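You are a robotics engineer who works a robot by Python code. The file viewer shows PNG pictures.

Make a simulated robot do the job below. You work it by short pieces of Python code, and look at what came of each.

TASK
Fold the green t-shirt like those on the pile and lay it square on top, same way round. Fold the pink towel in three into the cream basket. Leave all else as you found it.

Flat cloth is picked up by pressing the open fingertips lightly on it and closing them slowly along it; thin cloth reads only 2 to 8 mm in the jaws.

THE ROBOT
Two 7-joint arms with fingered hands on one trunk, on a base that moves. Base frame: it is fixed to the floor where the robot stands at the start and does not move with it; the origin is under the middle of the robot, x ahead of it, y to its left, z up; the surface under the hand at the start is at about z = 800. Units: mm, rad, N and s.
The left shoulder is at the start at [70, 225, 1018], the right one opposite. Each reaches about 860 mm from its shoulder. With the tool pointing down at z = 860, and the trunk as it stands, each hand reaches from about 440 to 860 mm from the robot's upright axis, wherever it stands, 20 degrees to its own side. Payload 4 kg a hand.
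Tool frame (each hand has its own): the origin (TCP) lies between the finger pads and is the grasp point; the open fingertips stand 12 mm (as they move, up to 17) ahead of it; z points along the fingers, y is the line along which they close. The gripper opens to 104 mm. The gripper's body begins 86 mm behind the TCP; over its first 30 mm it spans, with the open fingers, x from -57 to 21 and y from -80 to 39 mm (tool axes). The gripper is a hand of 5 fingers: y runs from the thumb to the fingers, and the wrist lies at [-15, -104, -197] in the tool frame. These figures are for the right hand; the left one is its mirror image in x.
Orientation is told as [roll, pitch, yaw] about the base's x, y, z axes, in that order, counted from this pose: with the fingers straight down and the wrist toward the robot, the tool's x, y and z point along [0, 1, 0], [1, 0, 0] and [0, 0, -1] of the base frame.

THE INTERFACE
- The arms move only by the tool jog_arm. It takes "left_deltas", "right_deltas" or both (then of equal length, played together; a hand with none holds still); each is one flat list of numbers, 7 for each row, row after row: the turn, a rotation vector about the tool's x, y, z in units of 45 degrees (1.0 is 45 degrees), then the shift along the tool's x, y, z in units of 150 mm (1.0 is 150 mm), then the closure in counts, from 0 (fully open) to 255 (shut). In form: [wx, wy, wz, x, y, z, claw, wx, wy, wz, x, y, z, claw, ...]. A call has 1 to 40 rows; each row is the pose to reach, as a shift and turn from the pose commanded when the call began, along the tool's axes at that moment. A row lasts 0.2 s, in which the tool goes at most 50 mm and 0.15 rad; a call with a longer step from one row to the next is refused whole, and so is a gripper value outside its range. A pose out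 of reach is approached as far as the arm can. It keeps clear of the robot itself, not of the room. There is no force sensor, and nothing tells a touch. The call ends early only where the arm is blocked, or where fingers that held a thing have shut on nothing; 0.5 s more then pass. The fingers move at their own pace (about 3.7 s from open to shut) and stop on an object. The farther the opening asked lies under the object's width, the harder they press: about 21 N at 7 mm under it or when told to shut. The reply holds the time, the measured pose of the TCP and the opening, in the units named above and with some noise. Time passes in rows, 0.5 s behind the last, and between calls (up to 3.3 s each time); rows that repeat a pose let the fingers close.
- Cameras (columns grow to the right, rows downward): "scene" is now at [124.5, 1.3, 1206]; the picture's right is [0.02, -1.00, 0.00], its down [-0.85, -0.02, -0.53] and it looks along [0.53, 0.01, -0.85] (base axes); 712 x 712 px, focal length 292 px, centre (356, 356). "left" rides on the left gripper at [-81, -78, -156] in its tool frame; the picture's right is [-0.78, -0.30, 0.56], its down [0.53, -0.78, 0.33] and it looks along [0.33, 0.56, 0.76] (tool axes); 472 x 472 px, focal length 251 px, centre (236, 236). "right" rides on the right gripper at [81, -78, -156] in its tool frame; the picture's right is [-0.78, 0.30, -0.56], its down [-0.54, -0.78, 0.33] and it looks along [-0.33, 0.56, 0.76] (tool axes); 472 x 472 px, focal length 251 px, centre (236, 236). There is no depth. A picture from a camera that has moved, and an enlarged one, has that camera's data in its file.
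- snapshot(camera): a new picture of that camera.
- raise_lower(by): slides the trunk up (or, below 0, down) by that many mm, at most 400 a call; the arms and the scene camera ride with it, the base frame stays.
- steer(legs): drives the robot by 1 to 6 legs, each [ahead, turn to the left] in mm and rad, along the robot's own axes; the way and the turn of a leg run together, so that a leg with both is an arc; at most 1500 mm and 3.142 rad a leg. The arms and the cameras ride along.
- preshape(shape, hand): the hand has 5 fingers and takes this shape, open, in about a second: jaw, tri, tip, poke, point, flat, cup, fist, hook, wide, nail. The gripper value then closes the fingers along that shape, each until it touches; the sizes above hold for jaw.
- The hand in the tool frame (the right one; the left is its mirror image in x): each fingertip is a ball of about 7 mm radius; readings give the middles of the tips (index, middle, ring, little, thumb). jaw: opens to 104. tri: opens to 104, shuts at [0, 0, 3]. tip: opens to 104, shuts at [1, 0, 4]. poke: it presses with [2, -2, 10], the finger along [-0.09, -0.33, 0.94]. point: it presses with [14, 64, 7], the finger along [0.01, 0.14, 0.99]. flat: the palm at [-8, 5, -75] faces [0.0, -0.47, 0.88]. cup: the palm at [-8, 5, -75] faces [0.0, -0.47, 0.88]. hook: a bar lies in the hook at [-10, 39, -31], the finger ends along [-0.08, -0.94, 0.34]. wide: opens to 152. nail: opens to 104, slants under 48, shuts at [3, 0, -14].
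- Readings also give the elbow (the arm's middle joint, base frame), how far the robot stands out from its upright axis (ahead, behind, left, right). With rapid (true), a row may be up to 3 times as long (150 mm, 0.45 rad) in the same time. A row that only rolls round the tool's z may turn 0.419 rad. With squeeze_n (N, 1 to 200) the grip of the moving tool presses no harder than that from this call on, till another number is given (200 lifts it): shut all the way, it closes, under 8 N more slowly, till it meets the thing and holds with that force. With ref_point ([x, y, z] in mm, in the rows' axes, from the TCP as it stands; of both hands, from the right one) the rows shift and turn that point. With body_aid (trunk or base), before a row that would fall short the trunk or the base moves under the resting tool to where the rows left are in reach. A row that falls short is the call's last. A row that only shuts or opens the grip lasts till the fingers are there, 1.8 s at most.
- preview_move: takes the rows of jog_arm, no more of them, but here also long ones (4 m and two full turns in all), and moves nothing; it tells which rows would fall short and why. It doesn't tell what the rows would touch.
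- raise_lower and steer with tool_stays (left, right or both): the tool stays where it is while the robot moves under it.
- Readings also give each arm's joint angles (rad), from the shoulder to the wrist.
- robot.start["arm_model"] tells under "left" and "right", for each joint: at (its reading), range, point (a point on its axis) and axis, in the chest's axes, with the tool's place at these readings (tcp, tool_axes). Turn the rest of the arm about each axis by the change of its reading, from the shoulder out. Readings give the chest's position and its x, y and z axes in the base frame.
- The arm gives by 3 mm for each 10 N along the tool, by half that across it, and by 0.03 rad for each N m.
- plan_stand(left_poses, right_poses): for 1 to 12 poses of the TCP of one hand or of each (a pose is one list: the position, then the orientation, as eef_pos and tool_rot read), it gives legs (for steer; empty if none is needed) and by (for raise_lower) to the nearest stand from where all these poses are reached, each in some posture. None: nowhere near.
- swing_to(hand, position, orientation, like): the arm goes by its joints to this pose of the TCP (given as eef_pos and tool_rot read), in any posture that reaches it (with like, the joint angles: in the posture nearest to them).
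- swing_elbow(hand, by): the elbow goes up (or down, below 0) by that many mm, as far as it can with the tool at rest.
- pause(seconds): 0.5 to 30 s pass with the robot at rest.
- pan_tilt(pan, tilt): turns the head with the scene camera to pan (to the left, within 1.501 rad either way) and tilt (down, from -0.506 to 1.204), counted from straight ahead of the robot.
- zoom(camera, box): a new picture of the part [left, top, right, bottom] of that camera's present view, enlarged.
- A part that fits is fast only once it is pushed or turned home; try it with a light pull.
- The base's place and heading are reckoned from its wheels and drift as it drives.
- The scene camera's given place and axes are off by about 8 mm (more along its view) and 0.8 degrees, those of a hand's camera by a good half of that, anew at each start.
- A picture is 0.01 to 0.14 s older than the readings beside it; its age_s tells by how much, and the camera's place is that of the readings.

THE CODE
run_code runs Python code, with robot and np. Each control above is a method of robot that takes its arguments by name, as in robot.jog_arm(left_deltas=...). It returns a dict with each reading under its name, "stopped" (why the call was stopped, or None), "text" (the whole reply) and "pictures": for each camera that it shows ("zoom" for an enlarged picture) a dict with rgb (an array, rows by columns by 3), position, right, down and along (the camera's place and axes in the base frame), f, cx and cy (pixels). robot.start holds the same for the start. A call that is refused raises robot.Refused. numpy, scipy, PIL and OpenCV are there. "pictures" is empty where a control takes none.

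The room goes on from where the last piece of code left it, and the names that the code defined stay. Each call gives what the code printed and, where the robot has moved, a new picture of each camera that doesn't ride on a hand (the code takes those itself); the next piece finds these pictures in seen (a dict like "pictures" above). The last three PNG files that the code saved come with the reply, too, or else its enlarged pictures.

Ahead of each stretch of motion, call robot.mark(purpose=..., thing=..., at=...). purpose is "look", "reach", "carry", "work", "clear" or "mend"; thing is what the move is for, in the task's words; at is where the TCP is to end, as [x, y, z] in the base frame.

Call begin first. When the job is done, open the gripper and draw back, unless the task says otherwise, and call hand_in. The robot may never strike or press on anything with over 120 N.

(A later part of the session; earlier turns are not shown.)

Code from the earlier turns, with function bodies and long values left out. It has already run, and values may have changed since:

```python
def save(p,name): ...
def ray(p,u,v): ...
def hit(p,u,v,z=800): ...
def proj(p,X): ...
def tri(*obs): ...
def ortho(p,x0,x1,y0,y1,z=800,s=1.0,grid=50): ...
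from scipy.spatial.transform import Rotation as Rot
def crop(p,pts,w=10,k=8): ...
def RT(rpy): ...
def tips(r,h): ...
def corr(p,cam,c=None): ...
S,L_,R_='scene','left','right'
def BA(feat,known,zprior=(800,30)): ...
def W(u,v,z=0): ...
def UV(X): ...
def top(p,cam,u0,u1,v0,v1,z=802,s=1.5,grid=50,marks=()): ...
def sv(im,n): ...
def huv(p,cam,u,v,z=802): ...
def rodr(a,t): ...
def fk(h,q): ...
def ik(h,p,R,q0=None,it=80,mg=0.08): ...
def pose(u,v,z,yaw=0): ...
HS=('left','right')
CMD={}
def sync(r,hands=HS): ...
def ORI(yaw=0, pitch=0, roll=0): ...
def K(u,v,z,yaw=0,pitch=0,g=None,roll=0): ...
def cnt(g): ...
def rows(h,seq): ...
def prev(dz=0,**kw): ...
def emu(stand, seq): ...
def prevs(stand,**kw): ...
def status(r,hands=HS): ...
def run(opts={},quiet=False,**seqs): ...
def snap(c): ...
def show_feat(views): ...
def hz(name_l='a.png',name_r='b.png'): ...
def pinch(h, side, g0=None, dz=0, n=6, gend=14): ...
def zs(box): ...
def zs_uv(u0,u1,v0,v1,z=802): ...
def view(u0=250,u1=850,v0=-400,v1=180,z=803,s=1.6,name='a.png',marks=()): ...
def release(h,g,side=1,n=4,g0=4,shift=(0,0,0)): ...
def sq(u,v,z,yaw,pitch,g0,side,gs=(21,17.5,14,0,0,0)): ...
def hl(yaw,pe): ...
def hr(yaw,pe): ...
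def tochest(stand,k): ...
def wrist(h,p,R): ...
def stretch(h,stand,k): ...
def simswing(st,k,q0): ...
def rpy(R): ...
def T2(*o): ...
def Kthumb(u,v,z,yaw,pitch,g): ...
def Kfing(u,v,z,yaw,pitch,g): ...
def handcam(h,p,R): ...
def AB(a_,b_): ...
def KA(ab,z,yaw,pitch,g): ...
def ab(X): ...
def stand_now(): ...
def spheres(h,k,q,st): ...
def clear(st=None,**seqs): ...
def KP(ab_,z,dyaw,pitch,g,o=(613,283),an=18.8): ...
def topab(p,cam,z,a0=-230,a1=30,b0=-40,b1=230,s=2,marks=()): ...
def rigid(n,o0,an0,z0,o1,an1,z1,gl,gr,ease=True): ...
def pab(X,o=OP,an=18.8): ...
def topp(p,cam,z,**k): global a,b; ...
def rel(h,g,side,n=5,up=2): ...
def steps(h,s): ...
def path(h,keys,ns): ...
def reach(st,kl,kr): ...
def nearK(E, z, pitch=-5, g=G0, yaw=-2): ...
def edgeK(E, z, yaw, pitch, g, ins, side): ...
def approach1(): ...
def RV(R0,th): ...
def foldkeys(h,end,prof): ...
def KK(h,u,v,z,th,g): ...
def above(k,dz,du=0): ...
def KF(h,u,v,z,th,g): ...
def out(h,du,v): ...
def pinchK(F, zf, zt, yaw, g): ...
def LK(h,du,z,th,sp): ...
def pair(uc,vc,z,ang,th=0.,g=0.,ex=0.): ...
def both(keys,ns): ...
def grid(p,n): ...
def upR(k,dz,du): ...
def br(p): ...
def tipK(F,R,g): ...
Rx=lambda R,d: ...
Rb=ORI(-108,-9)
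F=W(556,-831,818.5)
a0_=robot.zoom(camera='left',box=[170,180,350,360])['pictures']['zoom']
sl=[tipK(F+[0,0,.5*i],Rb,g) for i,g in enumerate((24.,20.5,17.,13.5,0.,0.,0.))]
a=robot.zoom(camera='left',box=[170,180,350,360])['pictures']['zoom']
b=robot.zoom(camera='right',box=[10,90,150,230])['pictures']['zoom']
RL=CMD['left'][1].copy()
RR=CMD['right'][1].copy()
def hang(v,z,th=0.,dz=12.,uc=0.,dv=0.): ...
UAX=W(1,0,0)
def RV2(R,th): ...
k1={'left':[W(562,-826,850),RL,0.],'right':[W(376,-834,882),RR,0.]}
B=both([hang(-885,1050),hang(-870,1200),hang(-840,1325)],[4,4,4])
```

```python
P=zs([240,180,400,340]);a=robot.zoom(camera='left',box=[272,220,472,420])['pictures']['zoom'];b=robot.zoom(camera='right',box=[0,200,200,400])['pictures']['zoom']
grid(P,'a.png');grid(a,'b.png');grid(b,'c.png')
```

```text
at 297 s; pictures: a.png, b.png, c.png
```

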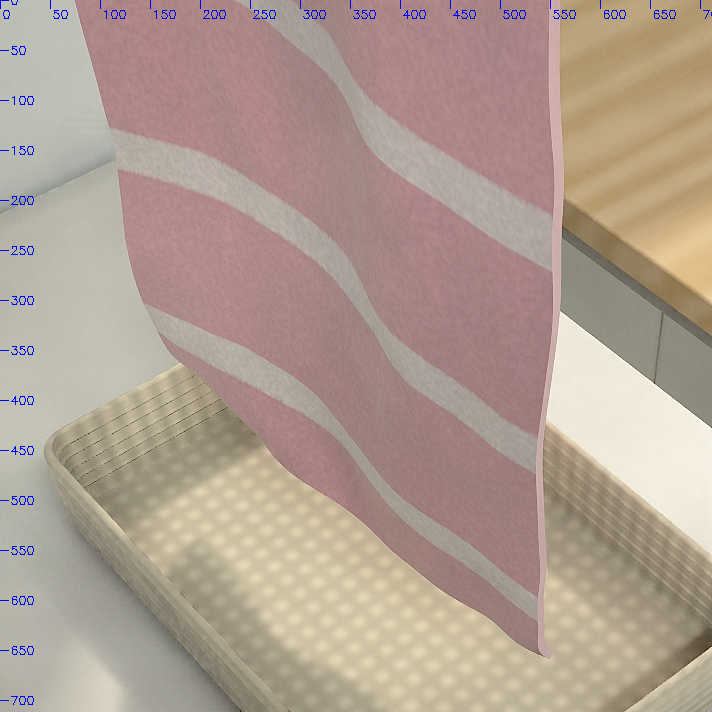

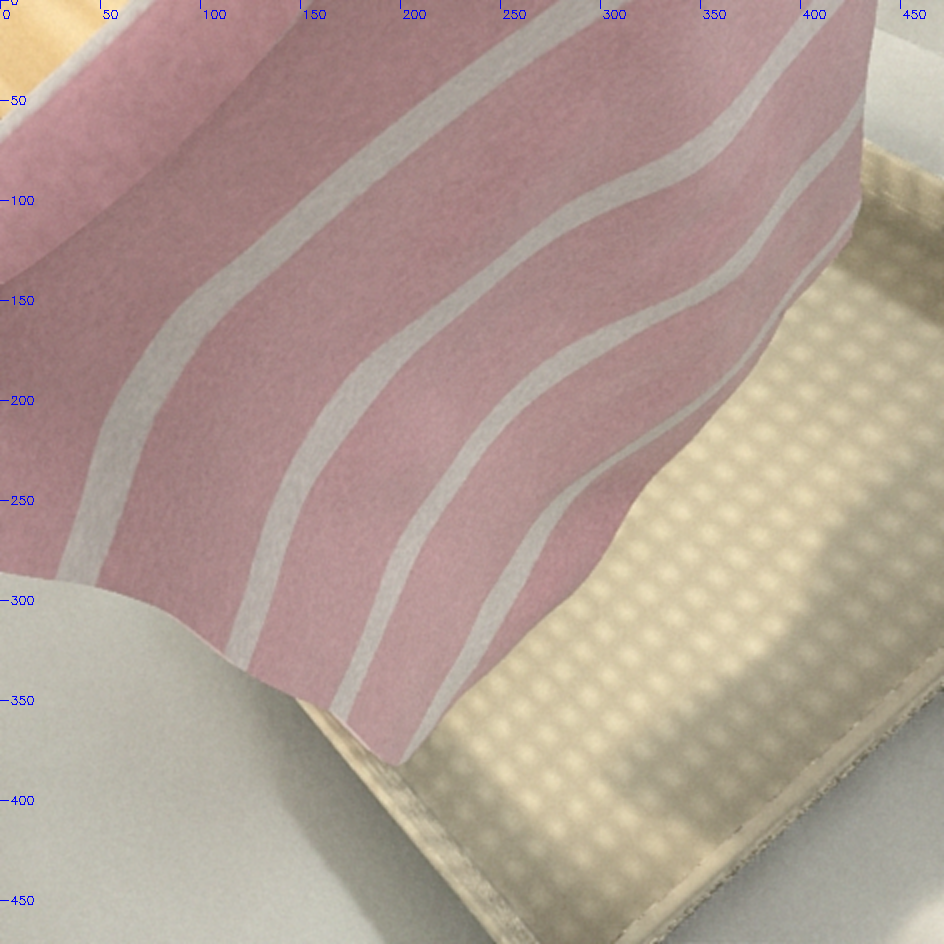

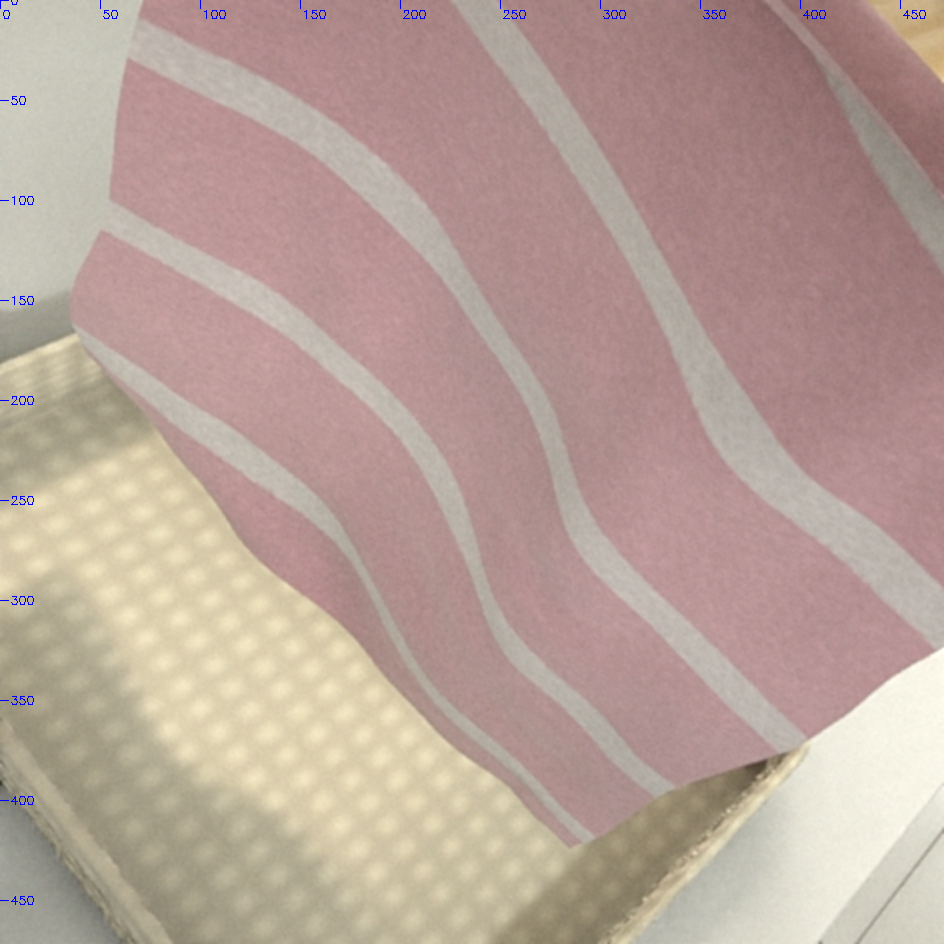

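```python
print('far s2',T2((P,S,114,148),(a,L_,170,359),(b,R_,53,107)))
print('far s1',T2((P,S,151,318),(a,L_,200,381),(b,R_,41,168)))
print('far s3',T2((a,L_,118,331),(b,R_,67,20)))
print('near s3',T2((P,S,553,243),(b,R_,395,373)))
print('near s2',T2((P,S,537,456),(b,R_,332,397)),T2((P,S,537,456),(a,L_,431,52)))
print('near s1',T2((P,S,538,610),(b,R_,294,420)),T2((P,S,538,610),(a,L_,429,103)))
print('near corner',T2((P,S,547,657),(b,R_,285,424)))
for k in ('left','right'): print(k,UV(CMD[k][0]))
```

```text
far s2 (array([ 619.9, -825.7, 1018.3]), [0.4, 2.1, 2.4])
far s1 (array([ 630.6, -824.3,  916.1]), [1.4, 1.9, 3.2])
far s3 (array([ 615. , -829.1, 1116.4]), [1.5, 1.5])
near s3 (array([ 345.7, -854.2, 1114.7]), [0.2, 0.2])
near s2 (array([ 353.9, -856.7, 1012.7]), [0.7, 0.7]) (array([ 355.7, -856.5, 1010.3]), [0.9, 0.9])
near s1 (array([ 355. , -860.3,  911.7]), [1.0, 1.0]) (array([ 354.7, -859. ,  912.5]), [0.1, 0.1])
near corner (array([ 355.3, -866.5,  868.7]), [0.4, 0.4])
left [ 579. -838. 1337.]
right [ 374. -842. 1325.]
at 297 s; pictures: none, as the robot has not moved
```

```python
def hg(v,z,th=0.,dv=-4.): return hang(v,z,th,uc=-3.,dv=dv)
keysA=[hg(-735,1325,12),hg(-650,1305,20),hg(-626,1270,22),hg(-668,1246,20),hg(-787,1203,10),hg(-822,1194,6),hg(-862,1172,2),hg(-870,1095,0)]
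B=both(keysA,[5,4,3,3,5,2,2,3])
print(steps('left',B['left']),steps('right',B['right']),len(B['left']));clear(**B);print(prev(**B)[:700])
```

```text
(np.float64(32.13274198866789), 0.04188790204786395) (np.float64(32.13274198866789), 0.04188790204786394) 27
clearance [88, 88, 88, 88, 88, 88, 88, 88, 87, 87, 87, 87, 87, 87, 87, 88, 88, 88, 88, 88, 88, 88, 88, 88, 88, 88, 88] worst (87, 8, 8) lowest body 1105 max u 684
every row is in reach
left fingertips at the last pose, as now bent (base frame): [[794.0, -676.0, 1105.0], [812.0, -680.0, 1104.0], [828.0, -673.0, 1107.0], [844.0, -674.0, 1120.0], [799.0, -669.0, 1107.0]]
right fingertips at the last pose, as now bent (base frame): [[618.0, -734.0, 1095.0], [604.0, -743.0, 1094.0], [588.0, -752.0, 1095.0], [576.0, -762.0, 1106.0], [604.0, -726.0, 1095.0]]
at 297 s; pictures: scene
```

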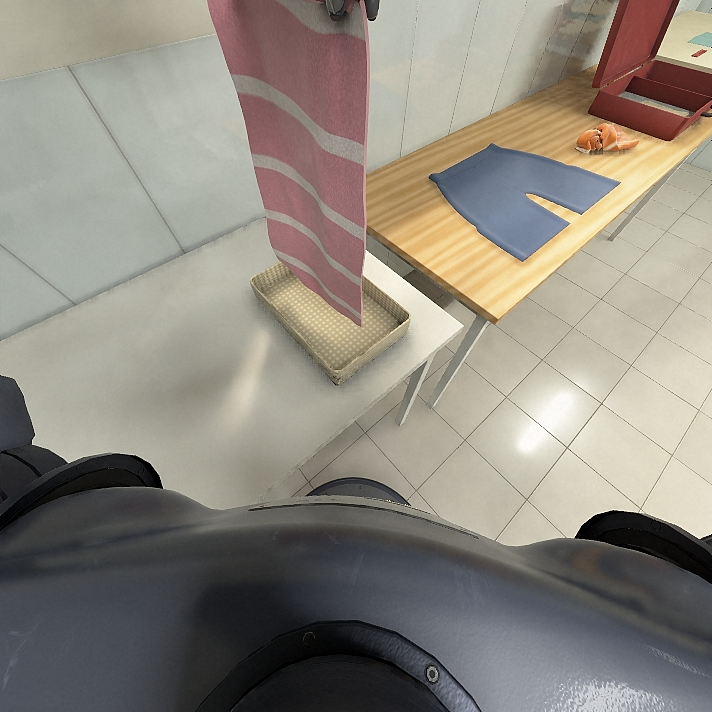

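```python
B=both(keysA[:5],[5,4,3,3,6])
robot.mark(purpose='work',thing='pink towel, lay it across the basket to fold it in three',at=[float(x) for x in B['right'][-1][0]])
r=run(**B)
P=zs([170,230,400,460]);grid(P,'b.png');HL=snap('left');HR=snap('right')
sv(np.hstack([top(P,S,300,680,-800,-590,z=805,s=1.6),top(HL,L_,300,680,-800,-590,z=805,s=1.6),top(HR,R_,300,680,-800,-590,z=805,s=1.6)]),'a.png')
```

```text
left uvz [ 574.  -788.3 1214.5] err [-2.   0.7 -0.5] rot err deg [-0.  -0.1 -0.1] gap 3.2
   tips [ 564.8 -792.3 1211.6] [ 581.3 -800.1 1209.9] [ 597.7 -798.9 1213.1] [ 572.  -786.2 1214.7] q [1.85, 0.8, -1.34, 1.24, 2.01, -1.52, -0.51]
right uvz [ 369.7 -788.6 1203.7] err [-1.3  0.4  0.7] rot err deg [-0.   0.1  0.1] gap 5.8
   tips [ 381.3 -797.5 1201.8] [ 365.5 -801.4 1199.4] [ 347.3 -805.6 1200.1] [ 369.8 -786.5 1203.4] q [2.37, 0.05, -1.7, 1.78, 1.61, -1.52, 2.04]
at 302 s; pictures: scene, b.png, a.png
```

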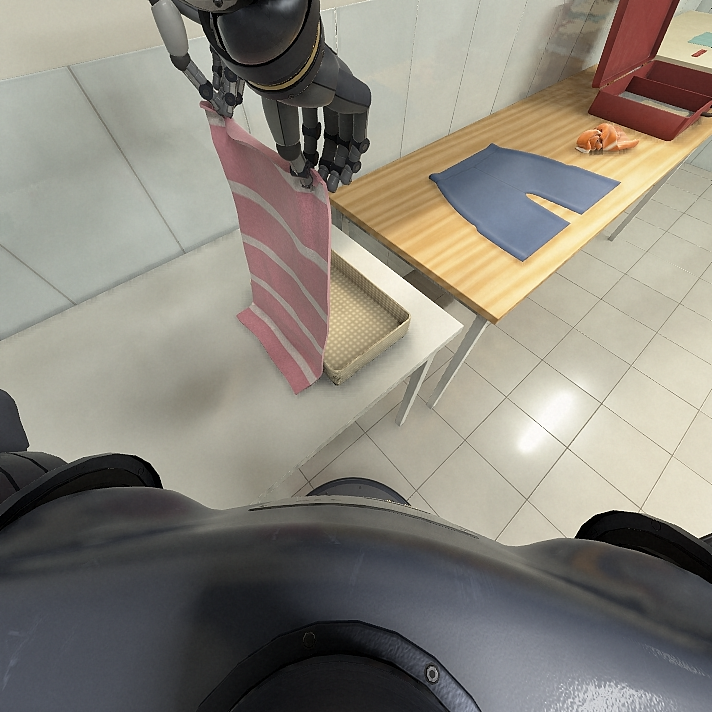

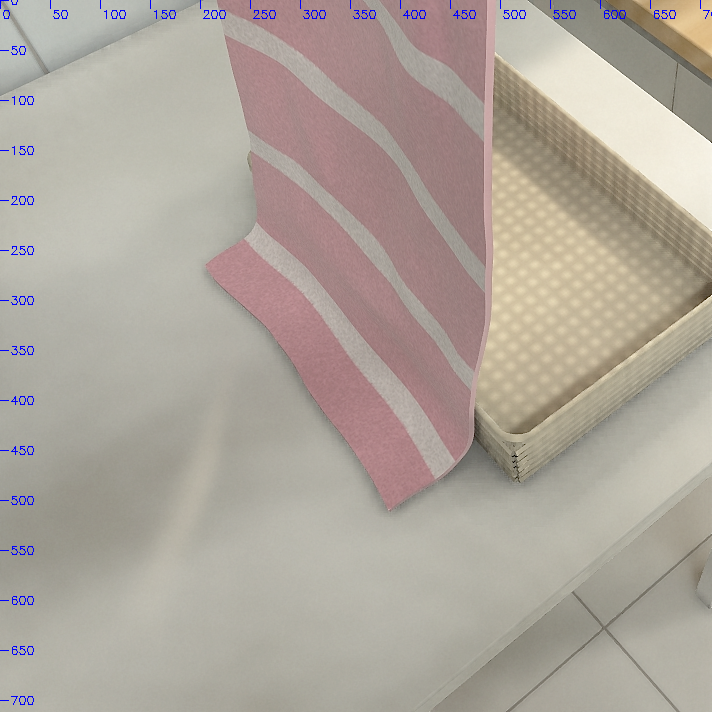

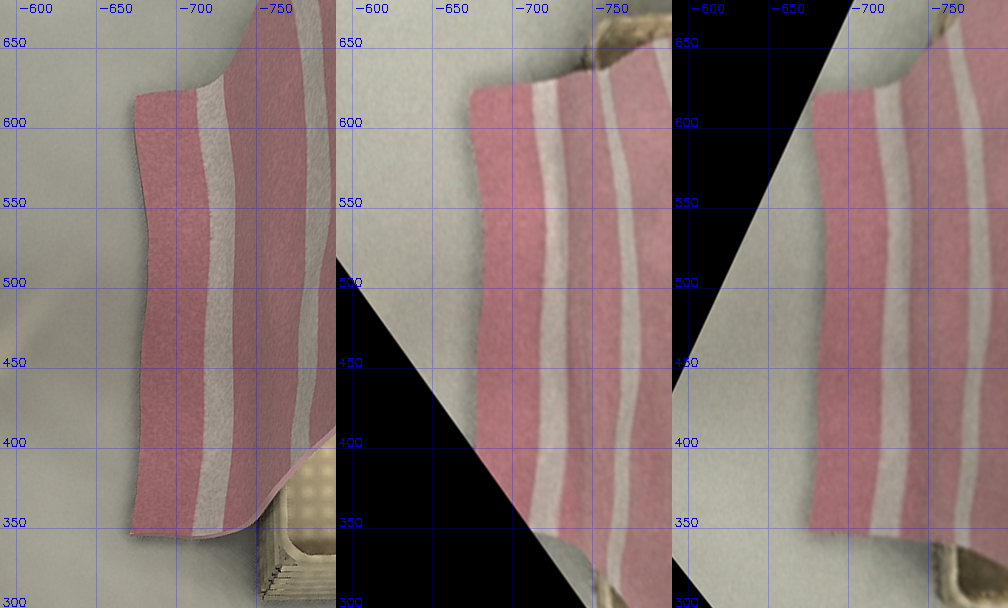

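```python
B=both([hg(-824,1196,6),hg(-864,1174,2),hg(-872,1098,0),hg(-886,1020,0),hg(-936,956,0)],[2,2,3,3,4])
print(steps('left',B['left']),steps('right',B['right']))
robot.mark(purpose='work',thing='pink towel, lay its middle third in the basket',at=[float(x) for x in B['right'][-1][0]])
r=run(**B)
P=zs([210,200,430,420]);grid(P,'b.png');HL=snap('left');HR=snap('right')
sv(np.hstack([HL['rgb'],HR['rgb']]).astype(np.uint8),'c.png')
sv(np.hstack([top(P,S,300,680,-990,-640,z=809,s=1.3),top(HL,L_,300,680,-990,-640,z=809,s=1.3),top(HR,R_,300,680,-990,-640,z=809,s=1.3)]),'a.png')
```

```text
(np.float64(27.898270680361186), 0.03490658503988662) (np.float64(27.898270680361186), 0.03490658503988664)
left uvz [ 573.6 -938.4  967.7] err [-2.4 -0.4 -0.3] rot err deg [-0.1  0.3 -0.2] gap 0.7
   tips [ 566.5 -944.1  965. ] [ 583.  -951.2  965.7] [ 598.4 -947.5  967.9] [ 572.6 -938.9  968.3] q [1.4, 0.56, -1.41, 1.04, 1.96, -0.94, -0.81]
right uvz [ 369.5 -937.9  956.3] err [-1.5  0.1  0.3] rot err deg [ 0.2 -0.1  0.2] gap 5.5
   tips [ 381.1 -947.   956. ] [ 365.3 -951.3  954.2] [ 347.1 -955.2  955. ] [ 369.6 -936.   955.6] q [1.78, 0.22, -2.03, 1.91, 0.78, -1.48, 2.19]
at 306 s; pictures: scene, b.png, c.png, a.png
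```

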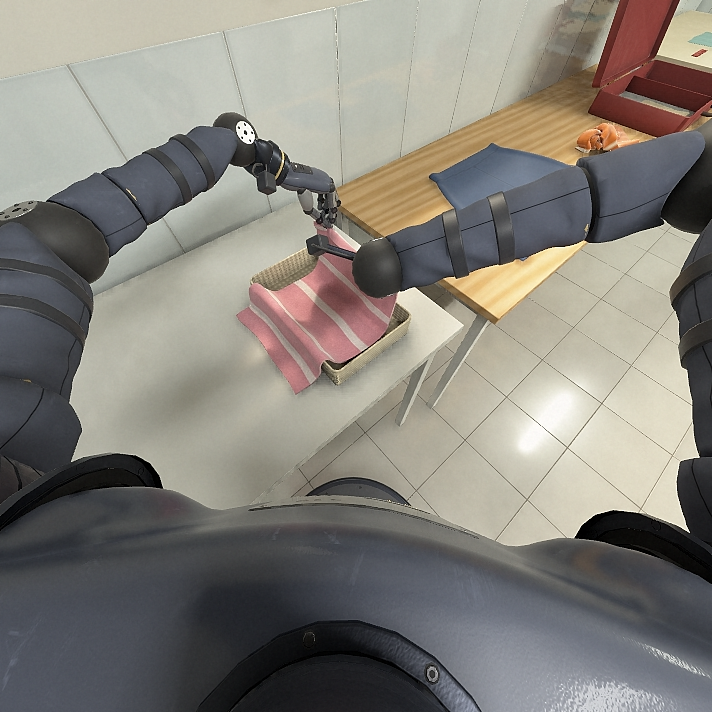

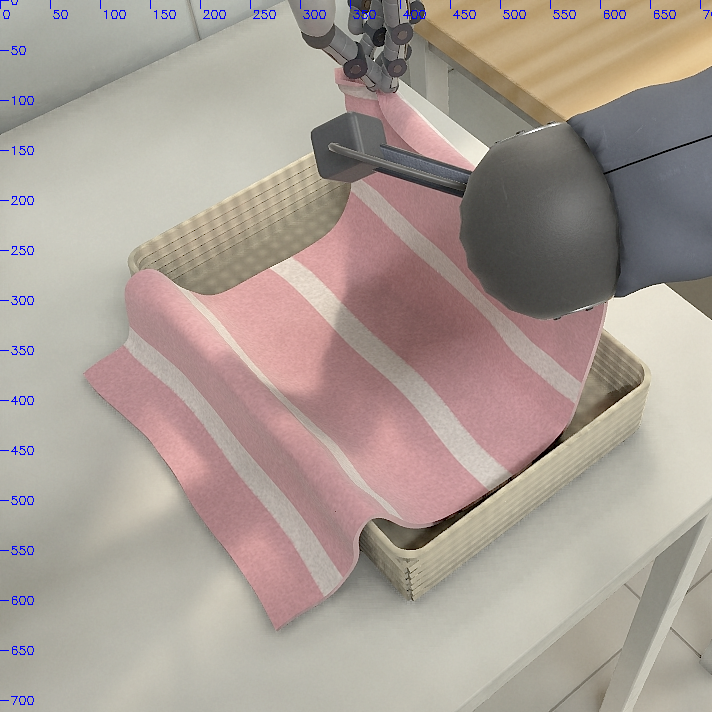

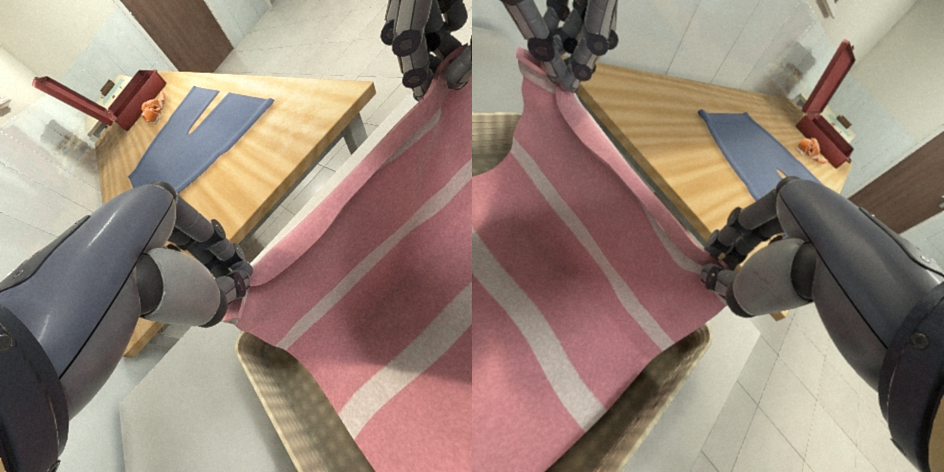

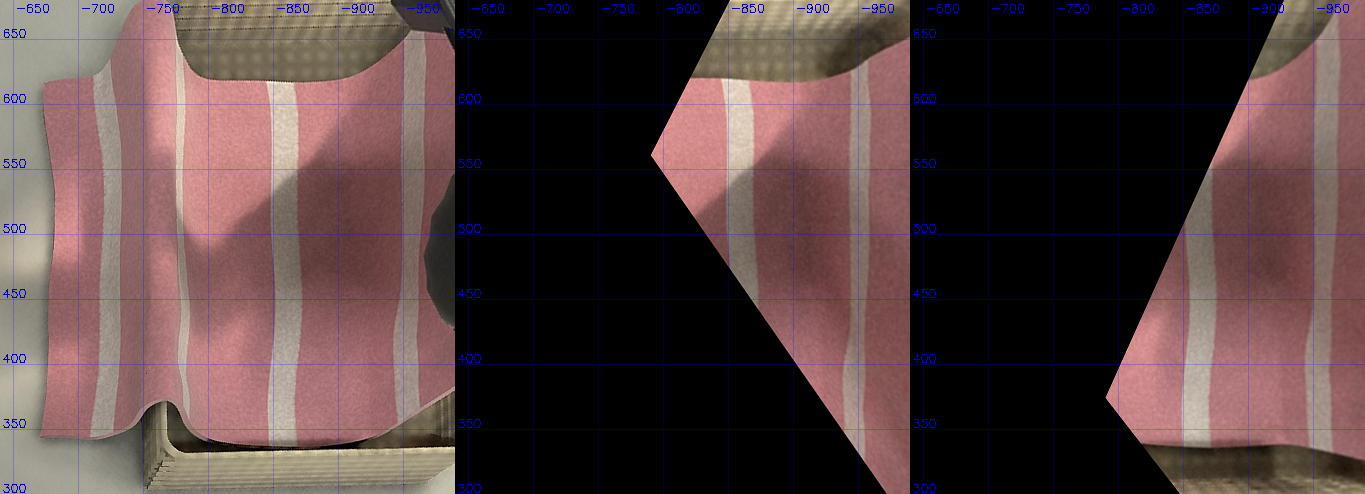

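```python
def two(vl,zl,vr,zr,th,g=0.): return {'left':[W(577,vl,zl),RV2(RL,th),g],'right':[W(371,vr,zr),RV2(RR,th),g]}
B=both([two(-881,949,-885,938,-5),two(-829,903,-838,895,-8),two(-801,856,-812,852,-5)],[3,3,3])
print(steps('left',B['left']),steps('right',B['right']))
robot.mark(purpose='work',thing='pink towel, fold the first third in',at=[float(x) for x in B['right'][-1][0]])
r=run(**B)
P=zs([210,200,430,420]);grid(P,'b.png');HL=snap('left');HR=snap('right')
sv(np.hstack([HL['rgb'],HR['rgb']]).astype(np.uint8),'c.png')
sv(np.hstack([top(P,S,300,680,-990,-640,z=817,s=1.3),top(HL,L_,300,680,-990,-640,z=817,s=1.3),top(HR,R_,300,680,-990,-640,z=817,s=1.3)]),'a.png')
```

```text
(np.float64(24.79199586433041), 0.02908882086657217) (np.float64(22.704154894913064), 0.02908882086657219)
left uvz [ 575.1 -800.9  856. ] err [-1.9  0.1  0. ] rot err deg [-0.3 -0.1  0. ] gap 0.5
   tips [ 568.  -806.9  853.8] [ 584.5 -813.8  855.2] [ 599.9 -809.8  857.2] [ 574.1 -801.4  856.7] q [1.04, 0.94, -1.31, 1.4, 2.06, -0.7, -1.09]
right uvz [ 369.7 -810.4  852.6] err [-1.3  1.6  0.6] rot err deg [-0.1  0.1  0.1] gap 5.5
   tips [ 381.3 -819.5  853.1] [ 365.5 -823.9  851.8] [ 347.3 -827.7  853.1] [ 369.8 -808.5  851.8] q [1.31, -0.09, -1.97, 1.75, 0.46, -1.87, 2.24]
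at 308 s; pictures: scene, b.png, c.png, a.png
```

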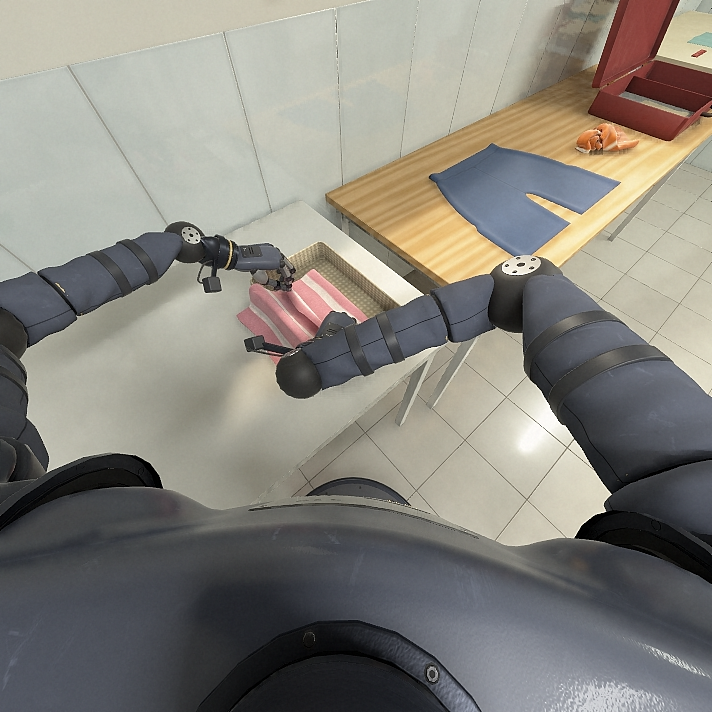

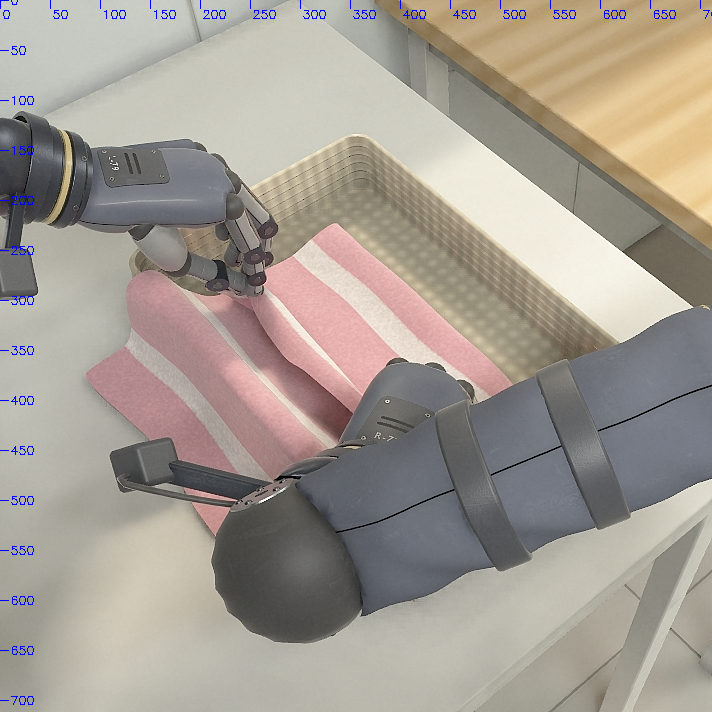

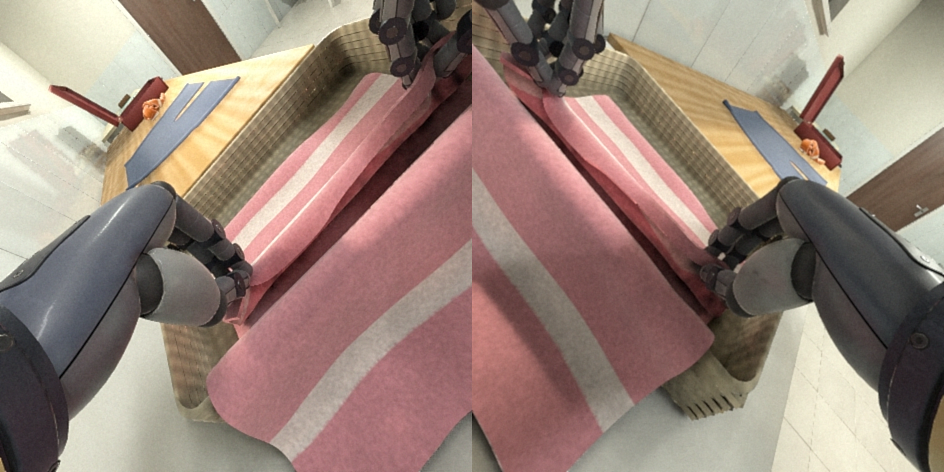

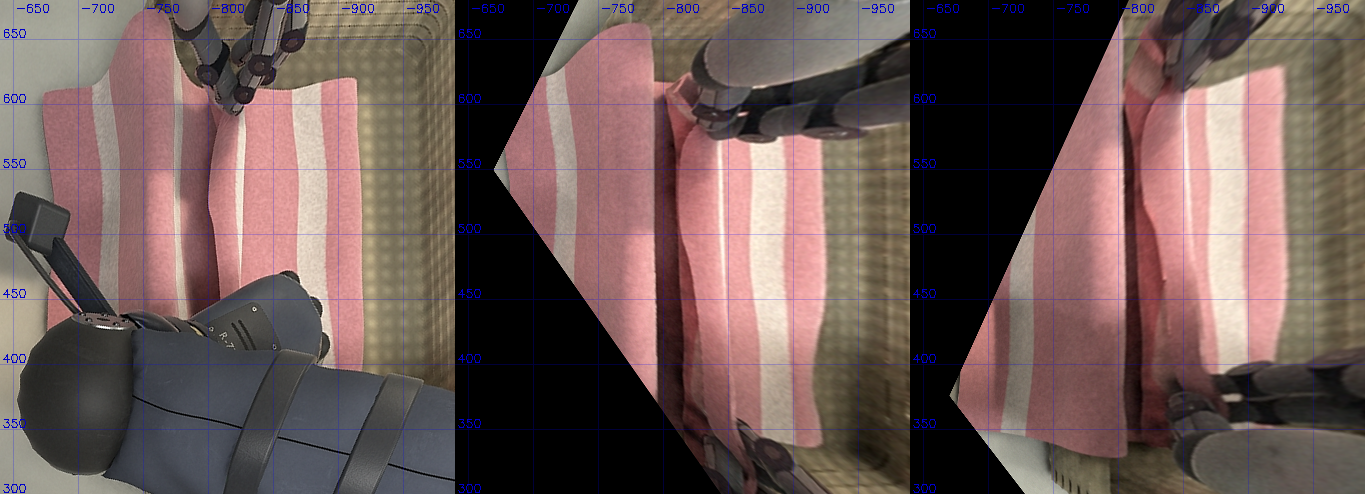

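```python
B=both([two(-835,912,-843,904,-4),two(-906,942,-910,931,-3),two(-860,893,-869,885,-8),two(-834,851,-845,847,-10)],[3,3,3,3])
print(steps('left',B['left']),steps('right',B['right']))
robot.mark(purpose='mend',thing='pink towel, fold the first third in',at=[float(x) for x in B['right'][-1][0]])
r=run(**B)
P=zs([210,200,430,420]);grid(P,'b.png');HL=snap('left');HR=snap('right')
sv(np.hstack([HL['rgb'],HR['rgb']]).astype(np.uint8),'c.png')
sv(np.hstack([top(P,S,300,680,-990,-640,z=819,s=1.3),top(HL,L_,300,680,-990,-640,z=819,s=1.3),top(HR,R_,300,680,-990,-640,z=819,s=1.3)]),'a.png')
```

```text
(np.float64(32.87506519293379), 0.02908882086657216) (np.float64(30.90982805586364), 0.029088820866572225)
left uvz [ 575.4 -833.1  850.6] err [-1.6  0.9 -0.4] rot err deg [ 0.1 -0.1 -0.1] gap 0.5
   tips [ 568.3 -839.2  848.9] [ 584.8 -846.   850.9] [ 600.2 -841.9  852.6] [ 574.4 -833.5  851.3] q [0.99, 0.86, -1.25, 1.32, 2.1, -0.68, -1.18]
right uvz [ 369.9 -844.   848. ] err [-1.1  1.   1. ] rot err deg [-0.  -0.1  0. ] gap 5.5
   tips [ 382.5 -853.1  848.6] [ 365.6 -857.5  848.4] [ 347.5 -861.1  849.8] [ 370.  -842.2  847. ] q [1.25, -0.03, -1.96, 1.73, 0.32, -1.89, 2.14]
at 311 s; pictures: scene, b.png, c.png, a.png
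```

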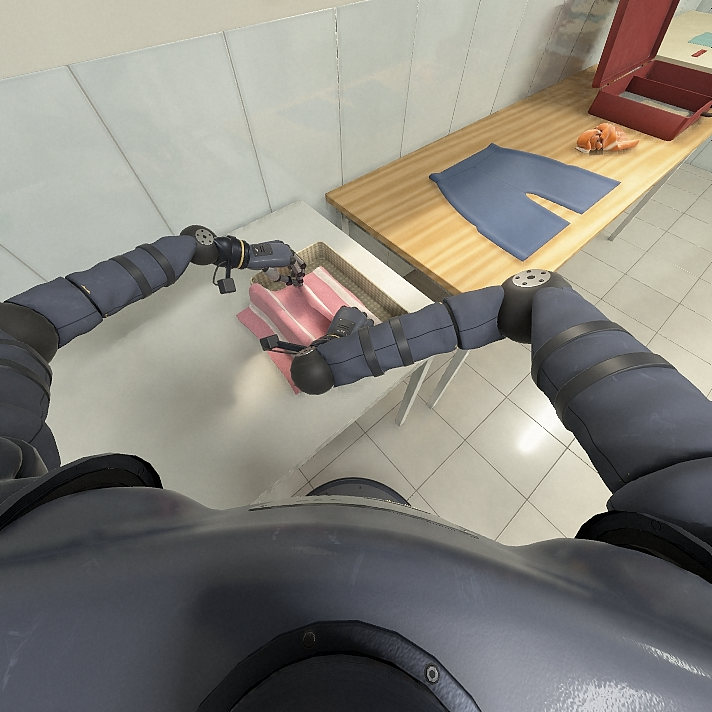

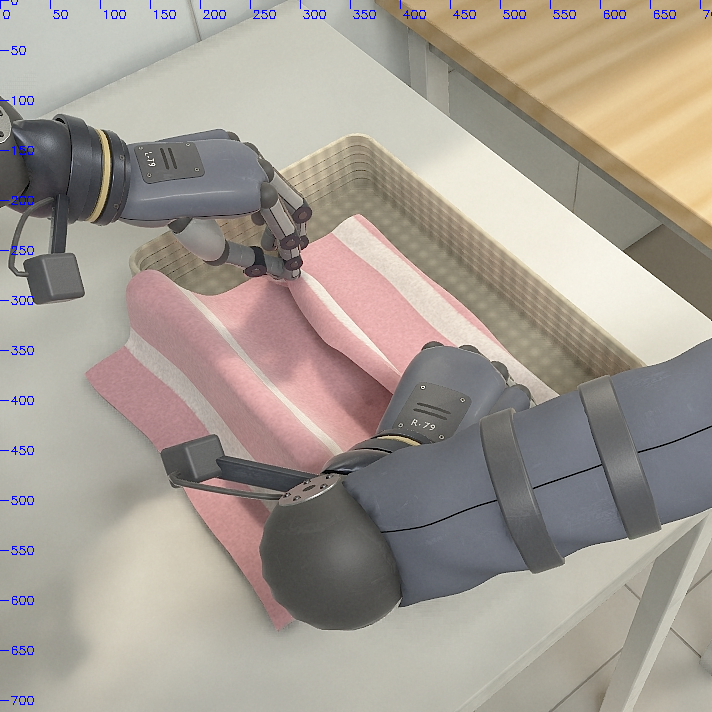

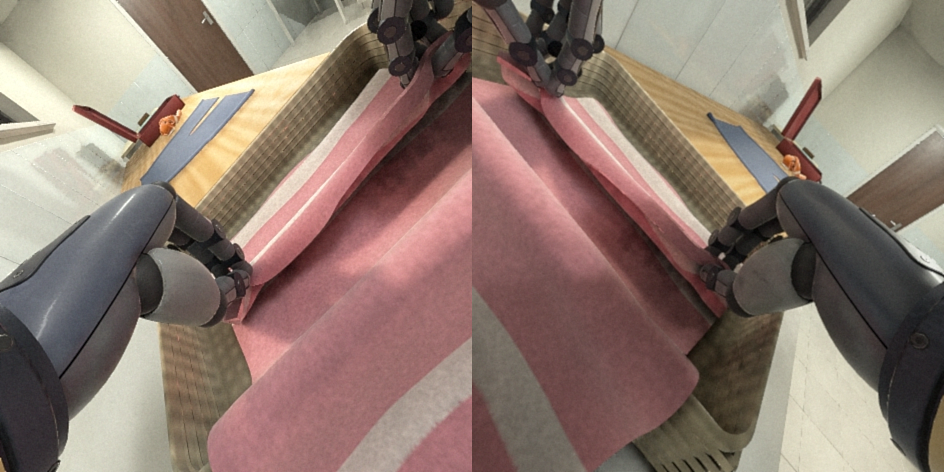

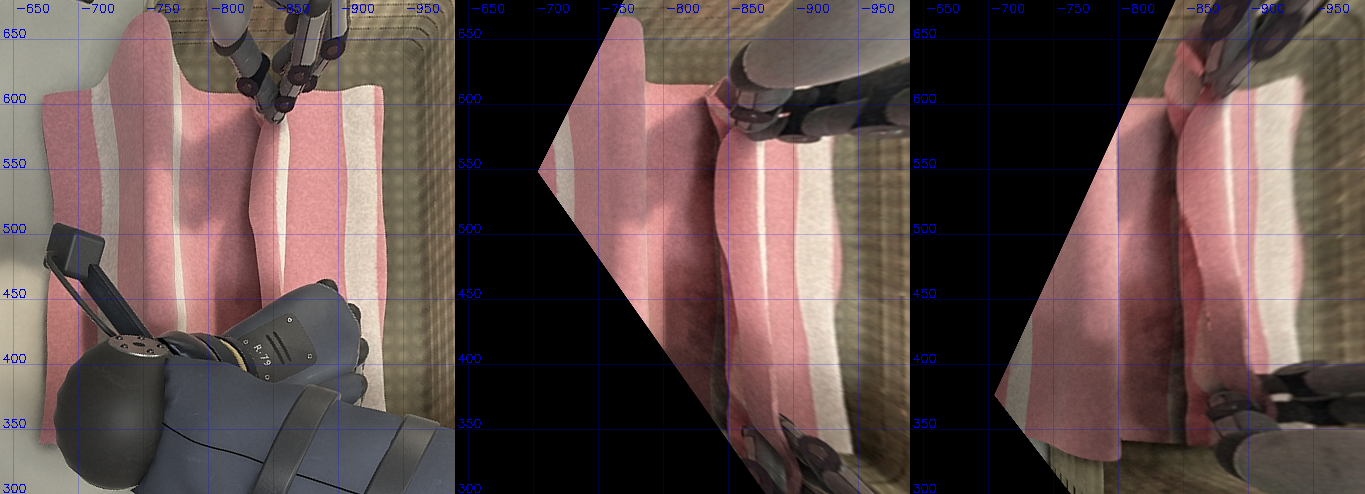

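```python
def twoF(vl,zl,vr,zr,thl,thr,g,ul=577.,ur=373.):
    return {'left':tipK(W(ul,vl,zl),RV2(RL,thl),g),'right':tipK(W(ur,vr,zr),RV2(RR,thr),g)}
for h in HS: print(h,UV(CMD[h][0]+CMD[h][1]@[0,10,4]))
B0_=both([two(-822,842,-834,839,0)],[2])
keep={h:list(CMD[h]) for h in HS}
for h in HS: CMD[h]=B0_[h][-1]
B1=both([twoF(-832,841,-843,839,5,6,18.,574,375),twoF(-812,839,-816,837,16,18,16.,574,375),twoF(-806,872,-810,870,16,18,20.,578,374),twoF(-775,895,-778,895,10,14,26.,586,372)],[4,3,2,2])
for h in HS:
    CMD[h]=keep[h]
    for k in B1[h][:4]: k[2]=18.
print([UV(k[0]+k[1]@[0,-(k[2]/2+7.5),2.7]).round().tolist() for k in B1['left']])
print([UV(k[0]+k[1]@[0,-(k[2]/2+7.5),2.7]).round().tolist() for k in B1['right']])
B={h:B0_[h]+B1[h] for h in HS};print(steps('left',B['left']),steps('right',B['right']));clear(**B)
robot.mark(purpose='work',thing='pink towel, lay the first third flat',at=[float(x) for x in B['right'][-1][0]])
r=run(**B)
P=zs([210,200,430,420]);grid(P,'b.png');HL=snap('left');HR=snap('right')
sv(np.hstack([HL['rgb'],HR['rgb']]).astype(np.uint8),'c.png')
sv(np.hstack([top(P,S,300,680,-990,-640,z=815,s=1.3),top(HL,L_,300,680,-990,-640,z=815,s=1.3),top(HR,R_,300,680,-990,-640,z=815,s=1.3)]),'a.png')
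```

```text
left [ 573.8 -844.3  850.4]
right [ 376.2 -854.4  847.2]
[[582.0, -806.0, 837.0], [583.0, -805.0, 838.0], [583.0, -803.0, 839.0], [584.0, -801.0, 840.0], [584.0, -796.0, 841.0], [583.0, -789.0, 842.0], [583.0, -783.0, 844.0], [586.0, -779.0, 857.0], [589.0, -774.0, 877.0], [594.0, -755.0, 889.0], [598.0, -736.0, 897.0]]
[[363.0, -819.0, 833.0], [362.0, -818.0, 834.0], [361.0, -816.0, 835.0], [360.0, -814.0, 835.0], [360.0, -808.0, 837.0], [361.0, -797.0, 838.0], [361.0, -789.0, 839.0], [360.0, -784.0, 853.0], [358.0, -779.0, 872.0], [356.0, -760.0, 886.0], [354.0, -742.0, 895.0]]
(np.float64(22.44499345915778), 0.08726646259971646) (np.float64(23.007029482936723), 0.08726646259971647)
clearance [88, 88, 89, 90, 92, 93, 93, 92, 93, 96, 99, 106, 111] worst (88, 8, 8) lowest body 848 max u 697
left uvz [ 590.9 -755.7  898.8] err [-1.4  0.4 -0.4] rot err deg [-0.  -0.1  0.2] gap 25.8
   tips [ 578.9 -772.3  895.4] [ 595.1 -777.8  893.8] [ 610.8 -783.9  896.9] [ 596.7 -735.2  896.2] q [1.28, 0.99, -1.46, 1.43, 1.92, -0.97, -0.81]
right uvz [ 360.2 -759.4  899.3] err [-2.2  0.9  1. ] rot err deg [-0.2 -0.1 -0.1] gap 26.0
   tips [ 375.  -774.4  897.6] [ 360.1 -782.7  893.7] [ 344.8 -790.2  894.7] [ 351.6 -741.   896.2] q [1.25, 0.0, -1.69, 1.91, 0.58, -1.85, 2.21]
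at 314 s; pictures: scene, b.png, c.png, a.png
```

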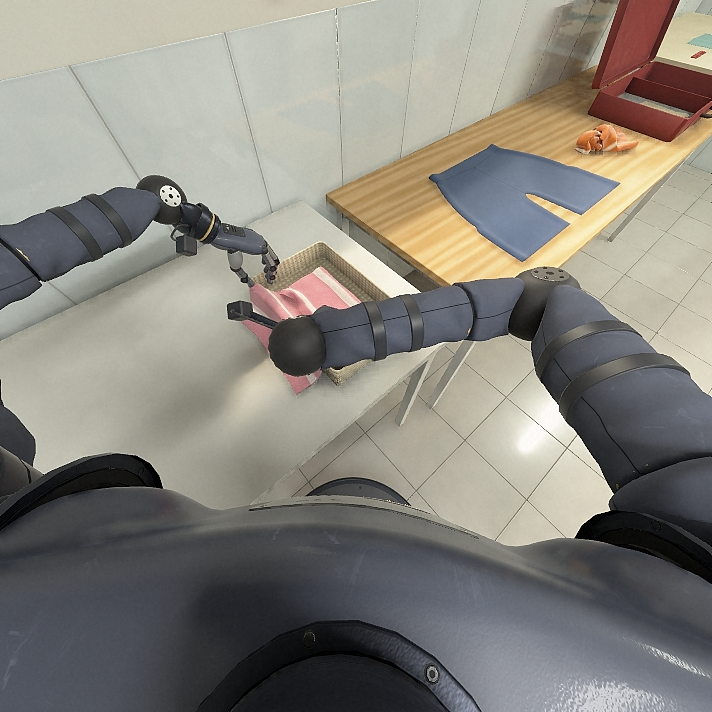

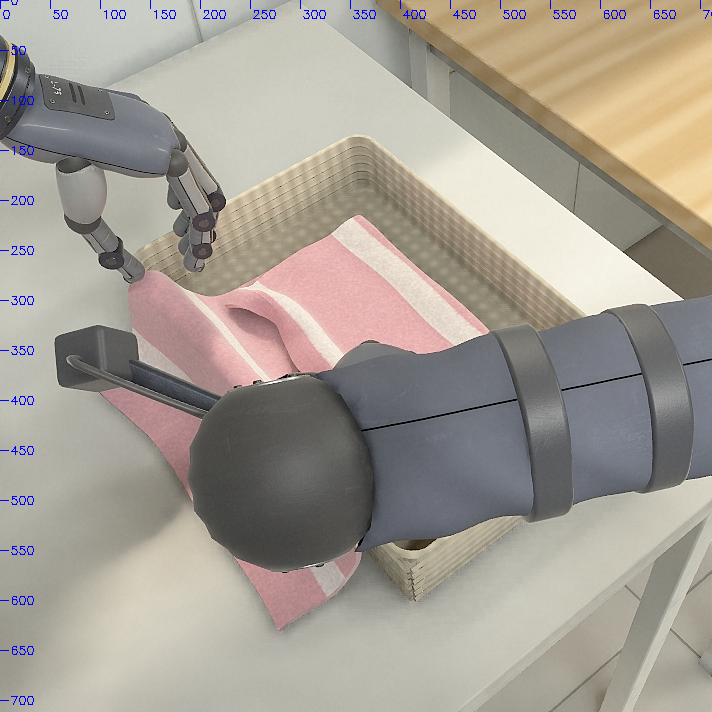

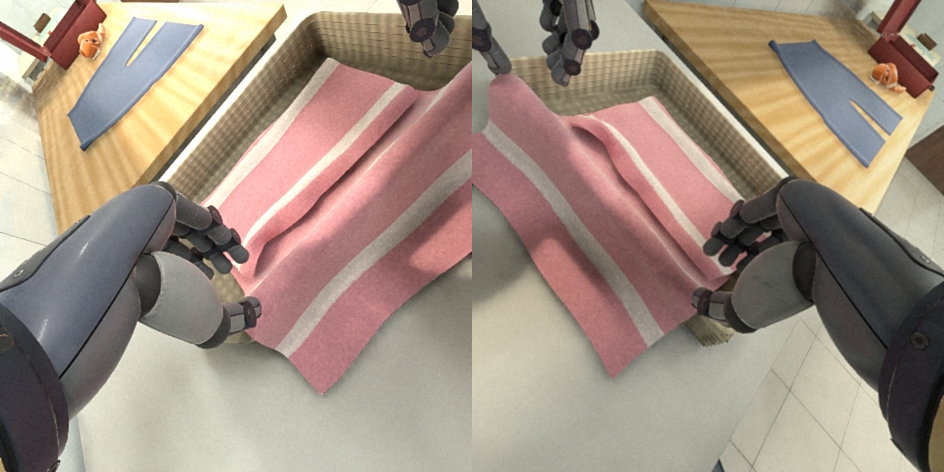

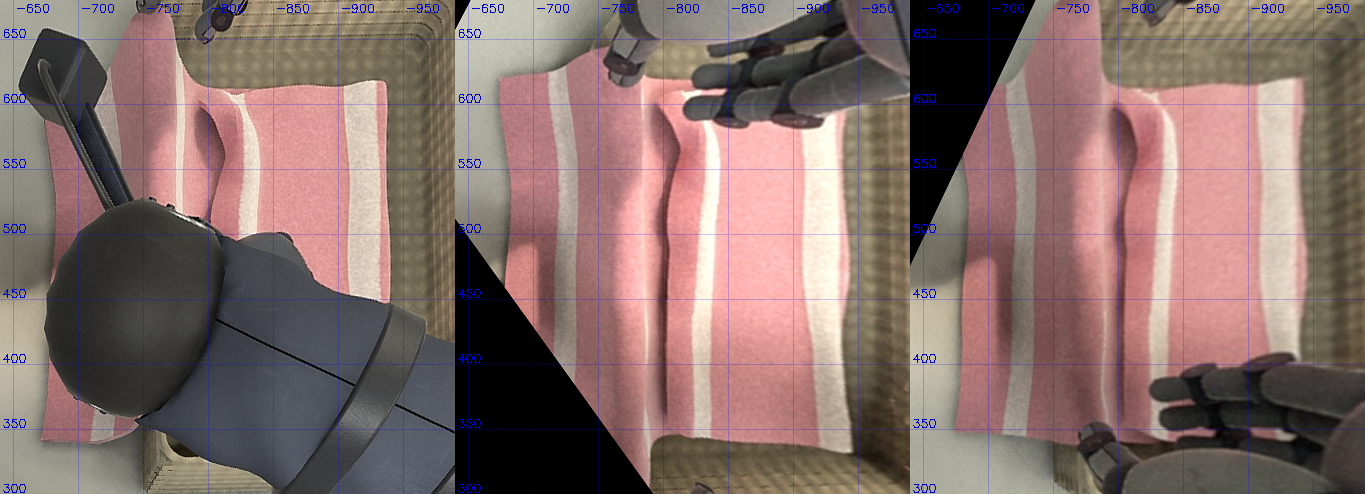

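```python
a=robot.zoom(camera='left',box=[220,80,440,300])['pictures']['zoom'];b=robot.zoom(camera='right',box=[70,90,200,220])['pictures']['zoom'];c=zs([265,275,325,335])
grid(a,'a.png');grid(b,'b.png');grid(c,'c.png')
```

```text
at 314 s; pictures: a.png, b.png, c.png
```

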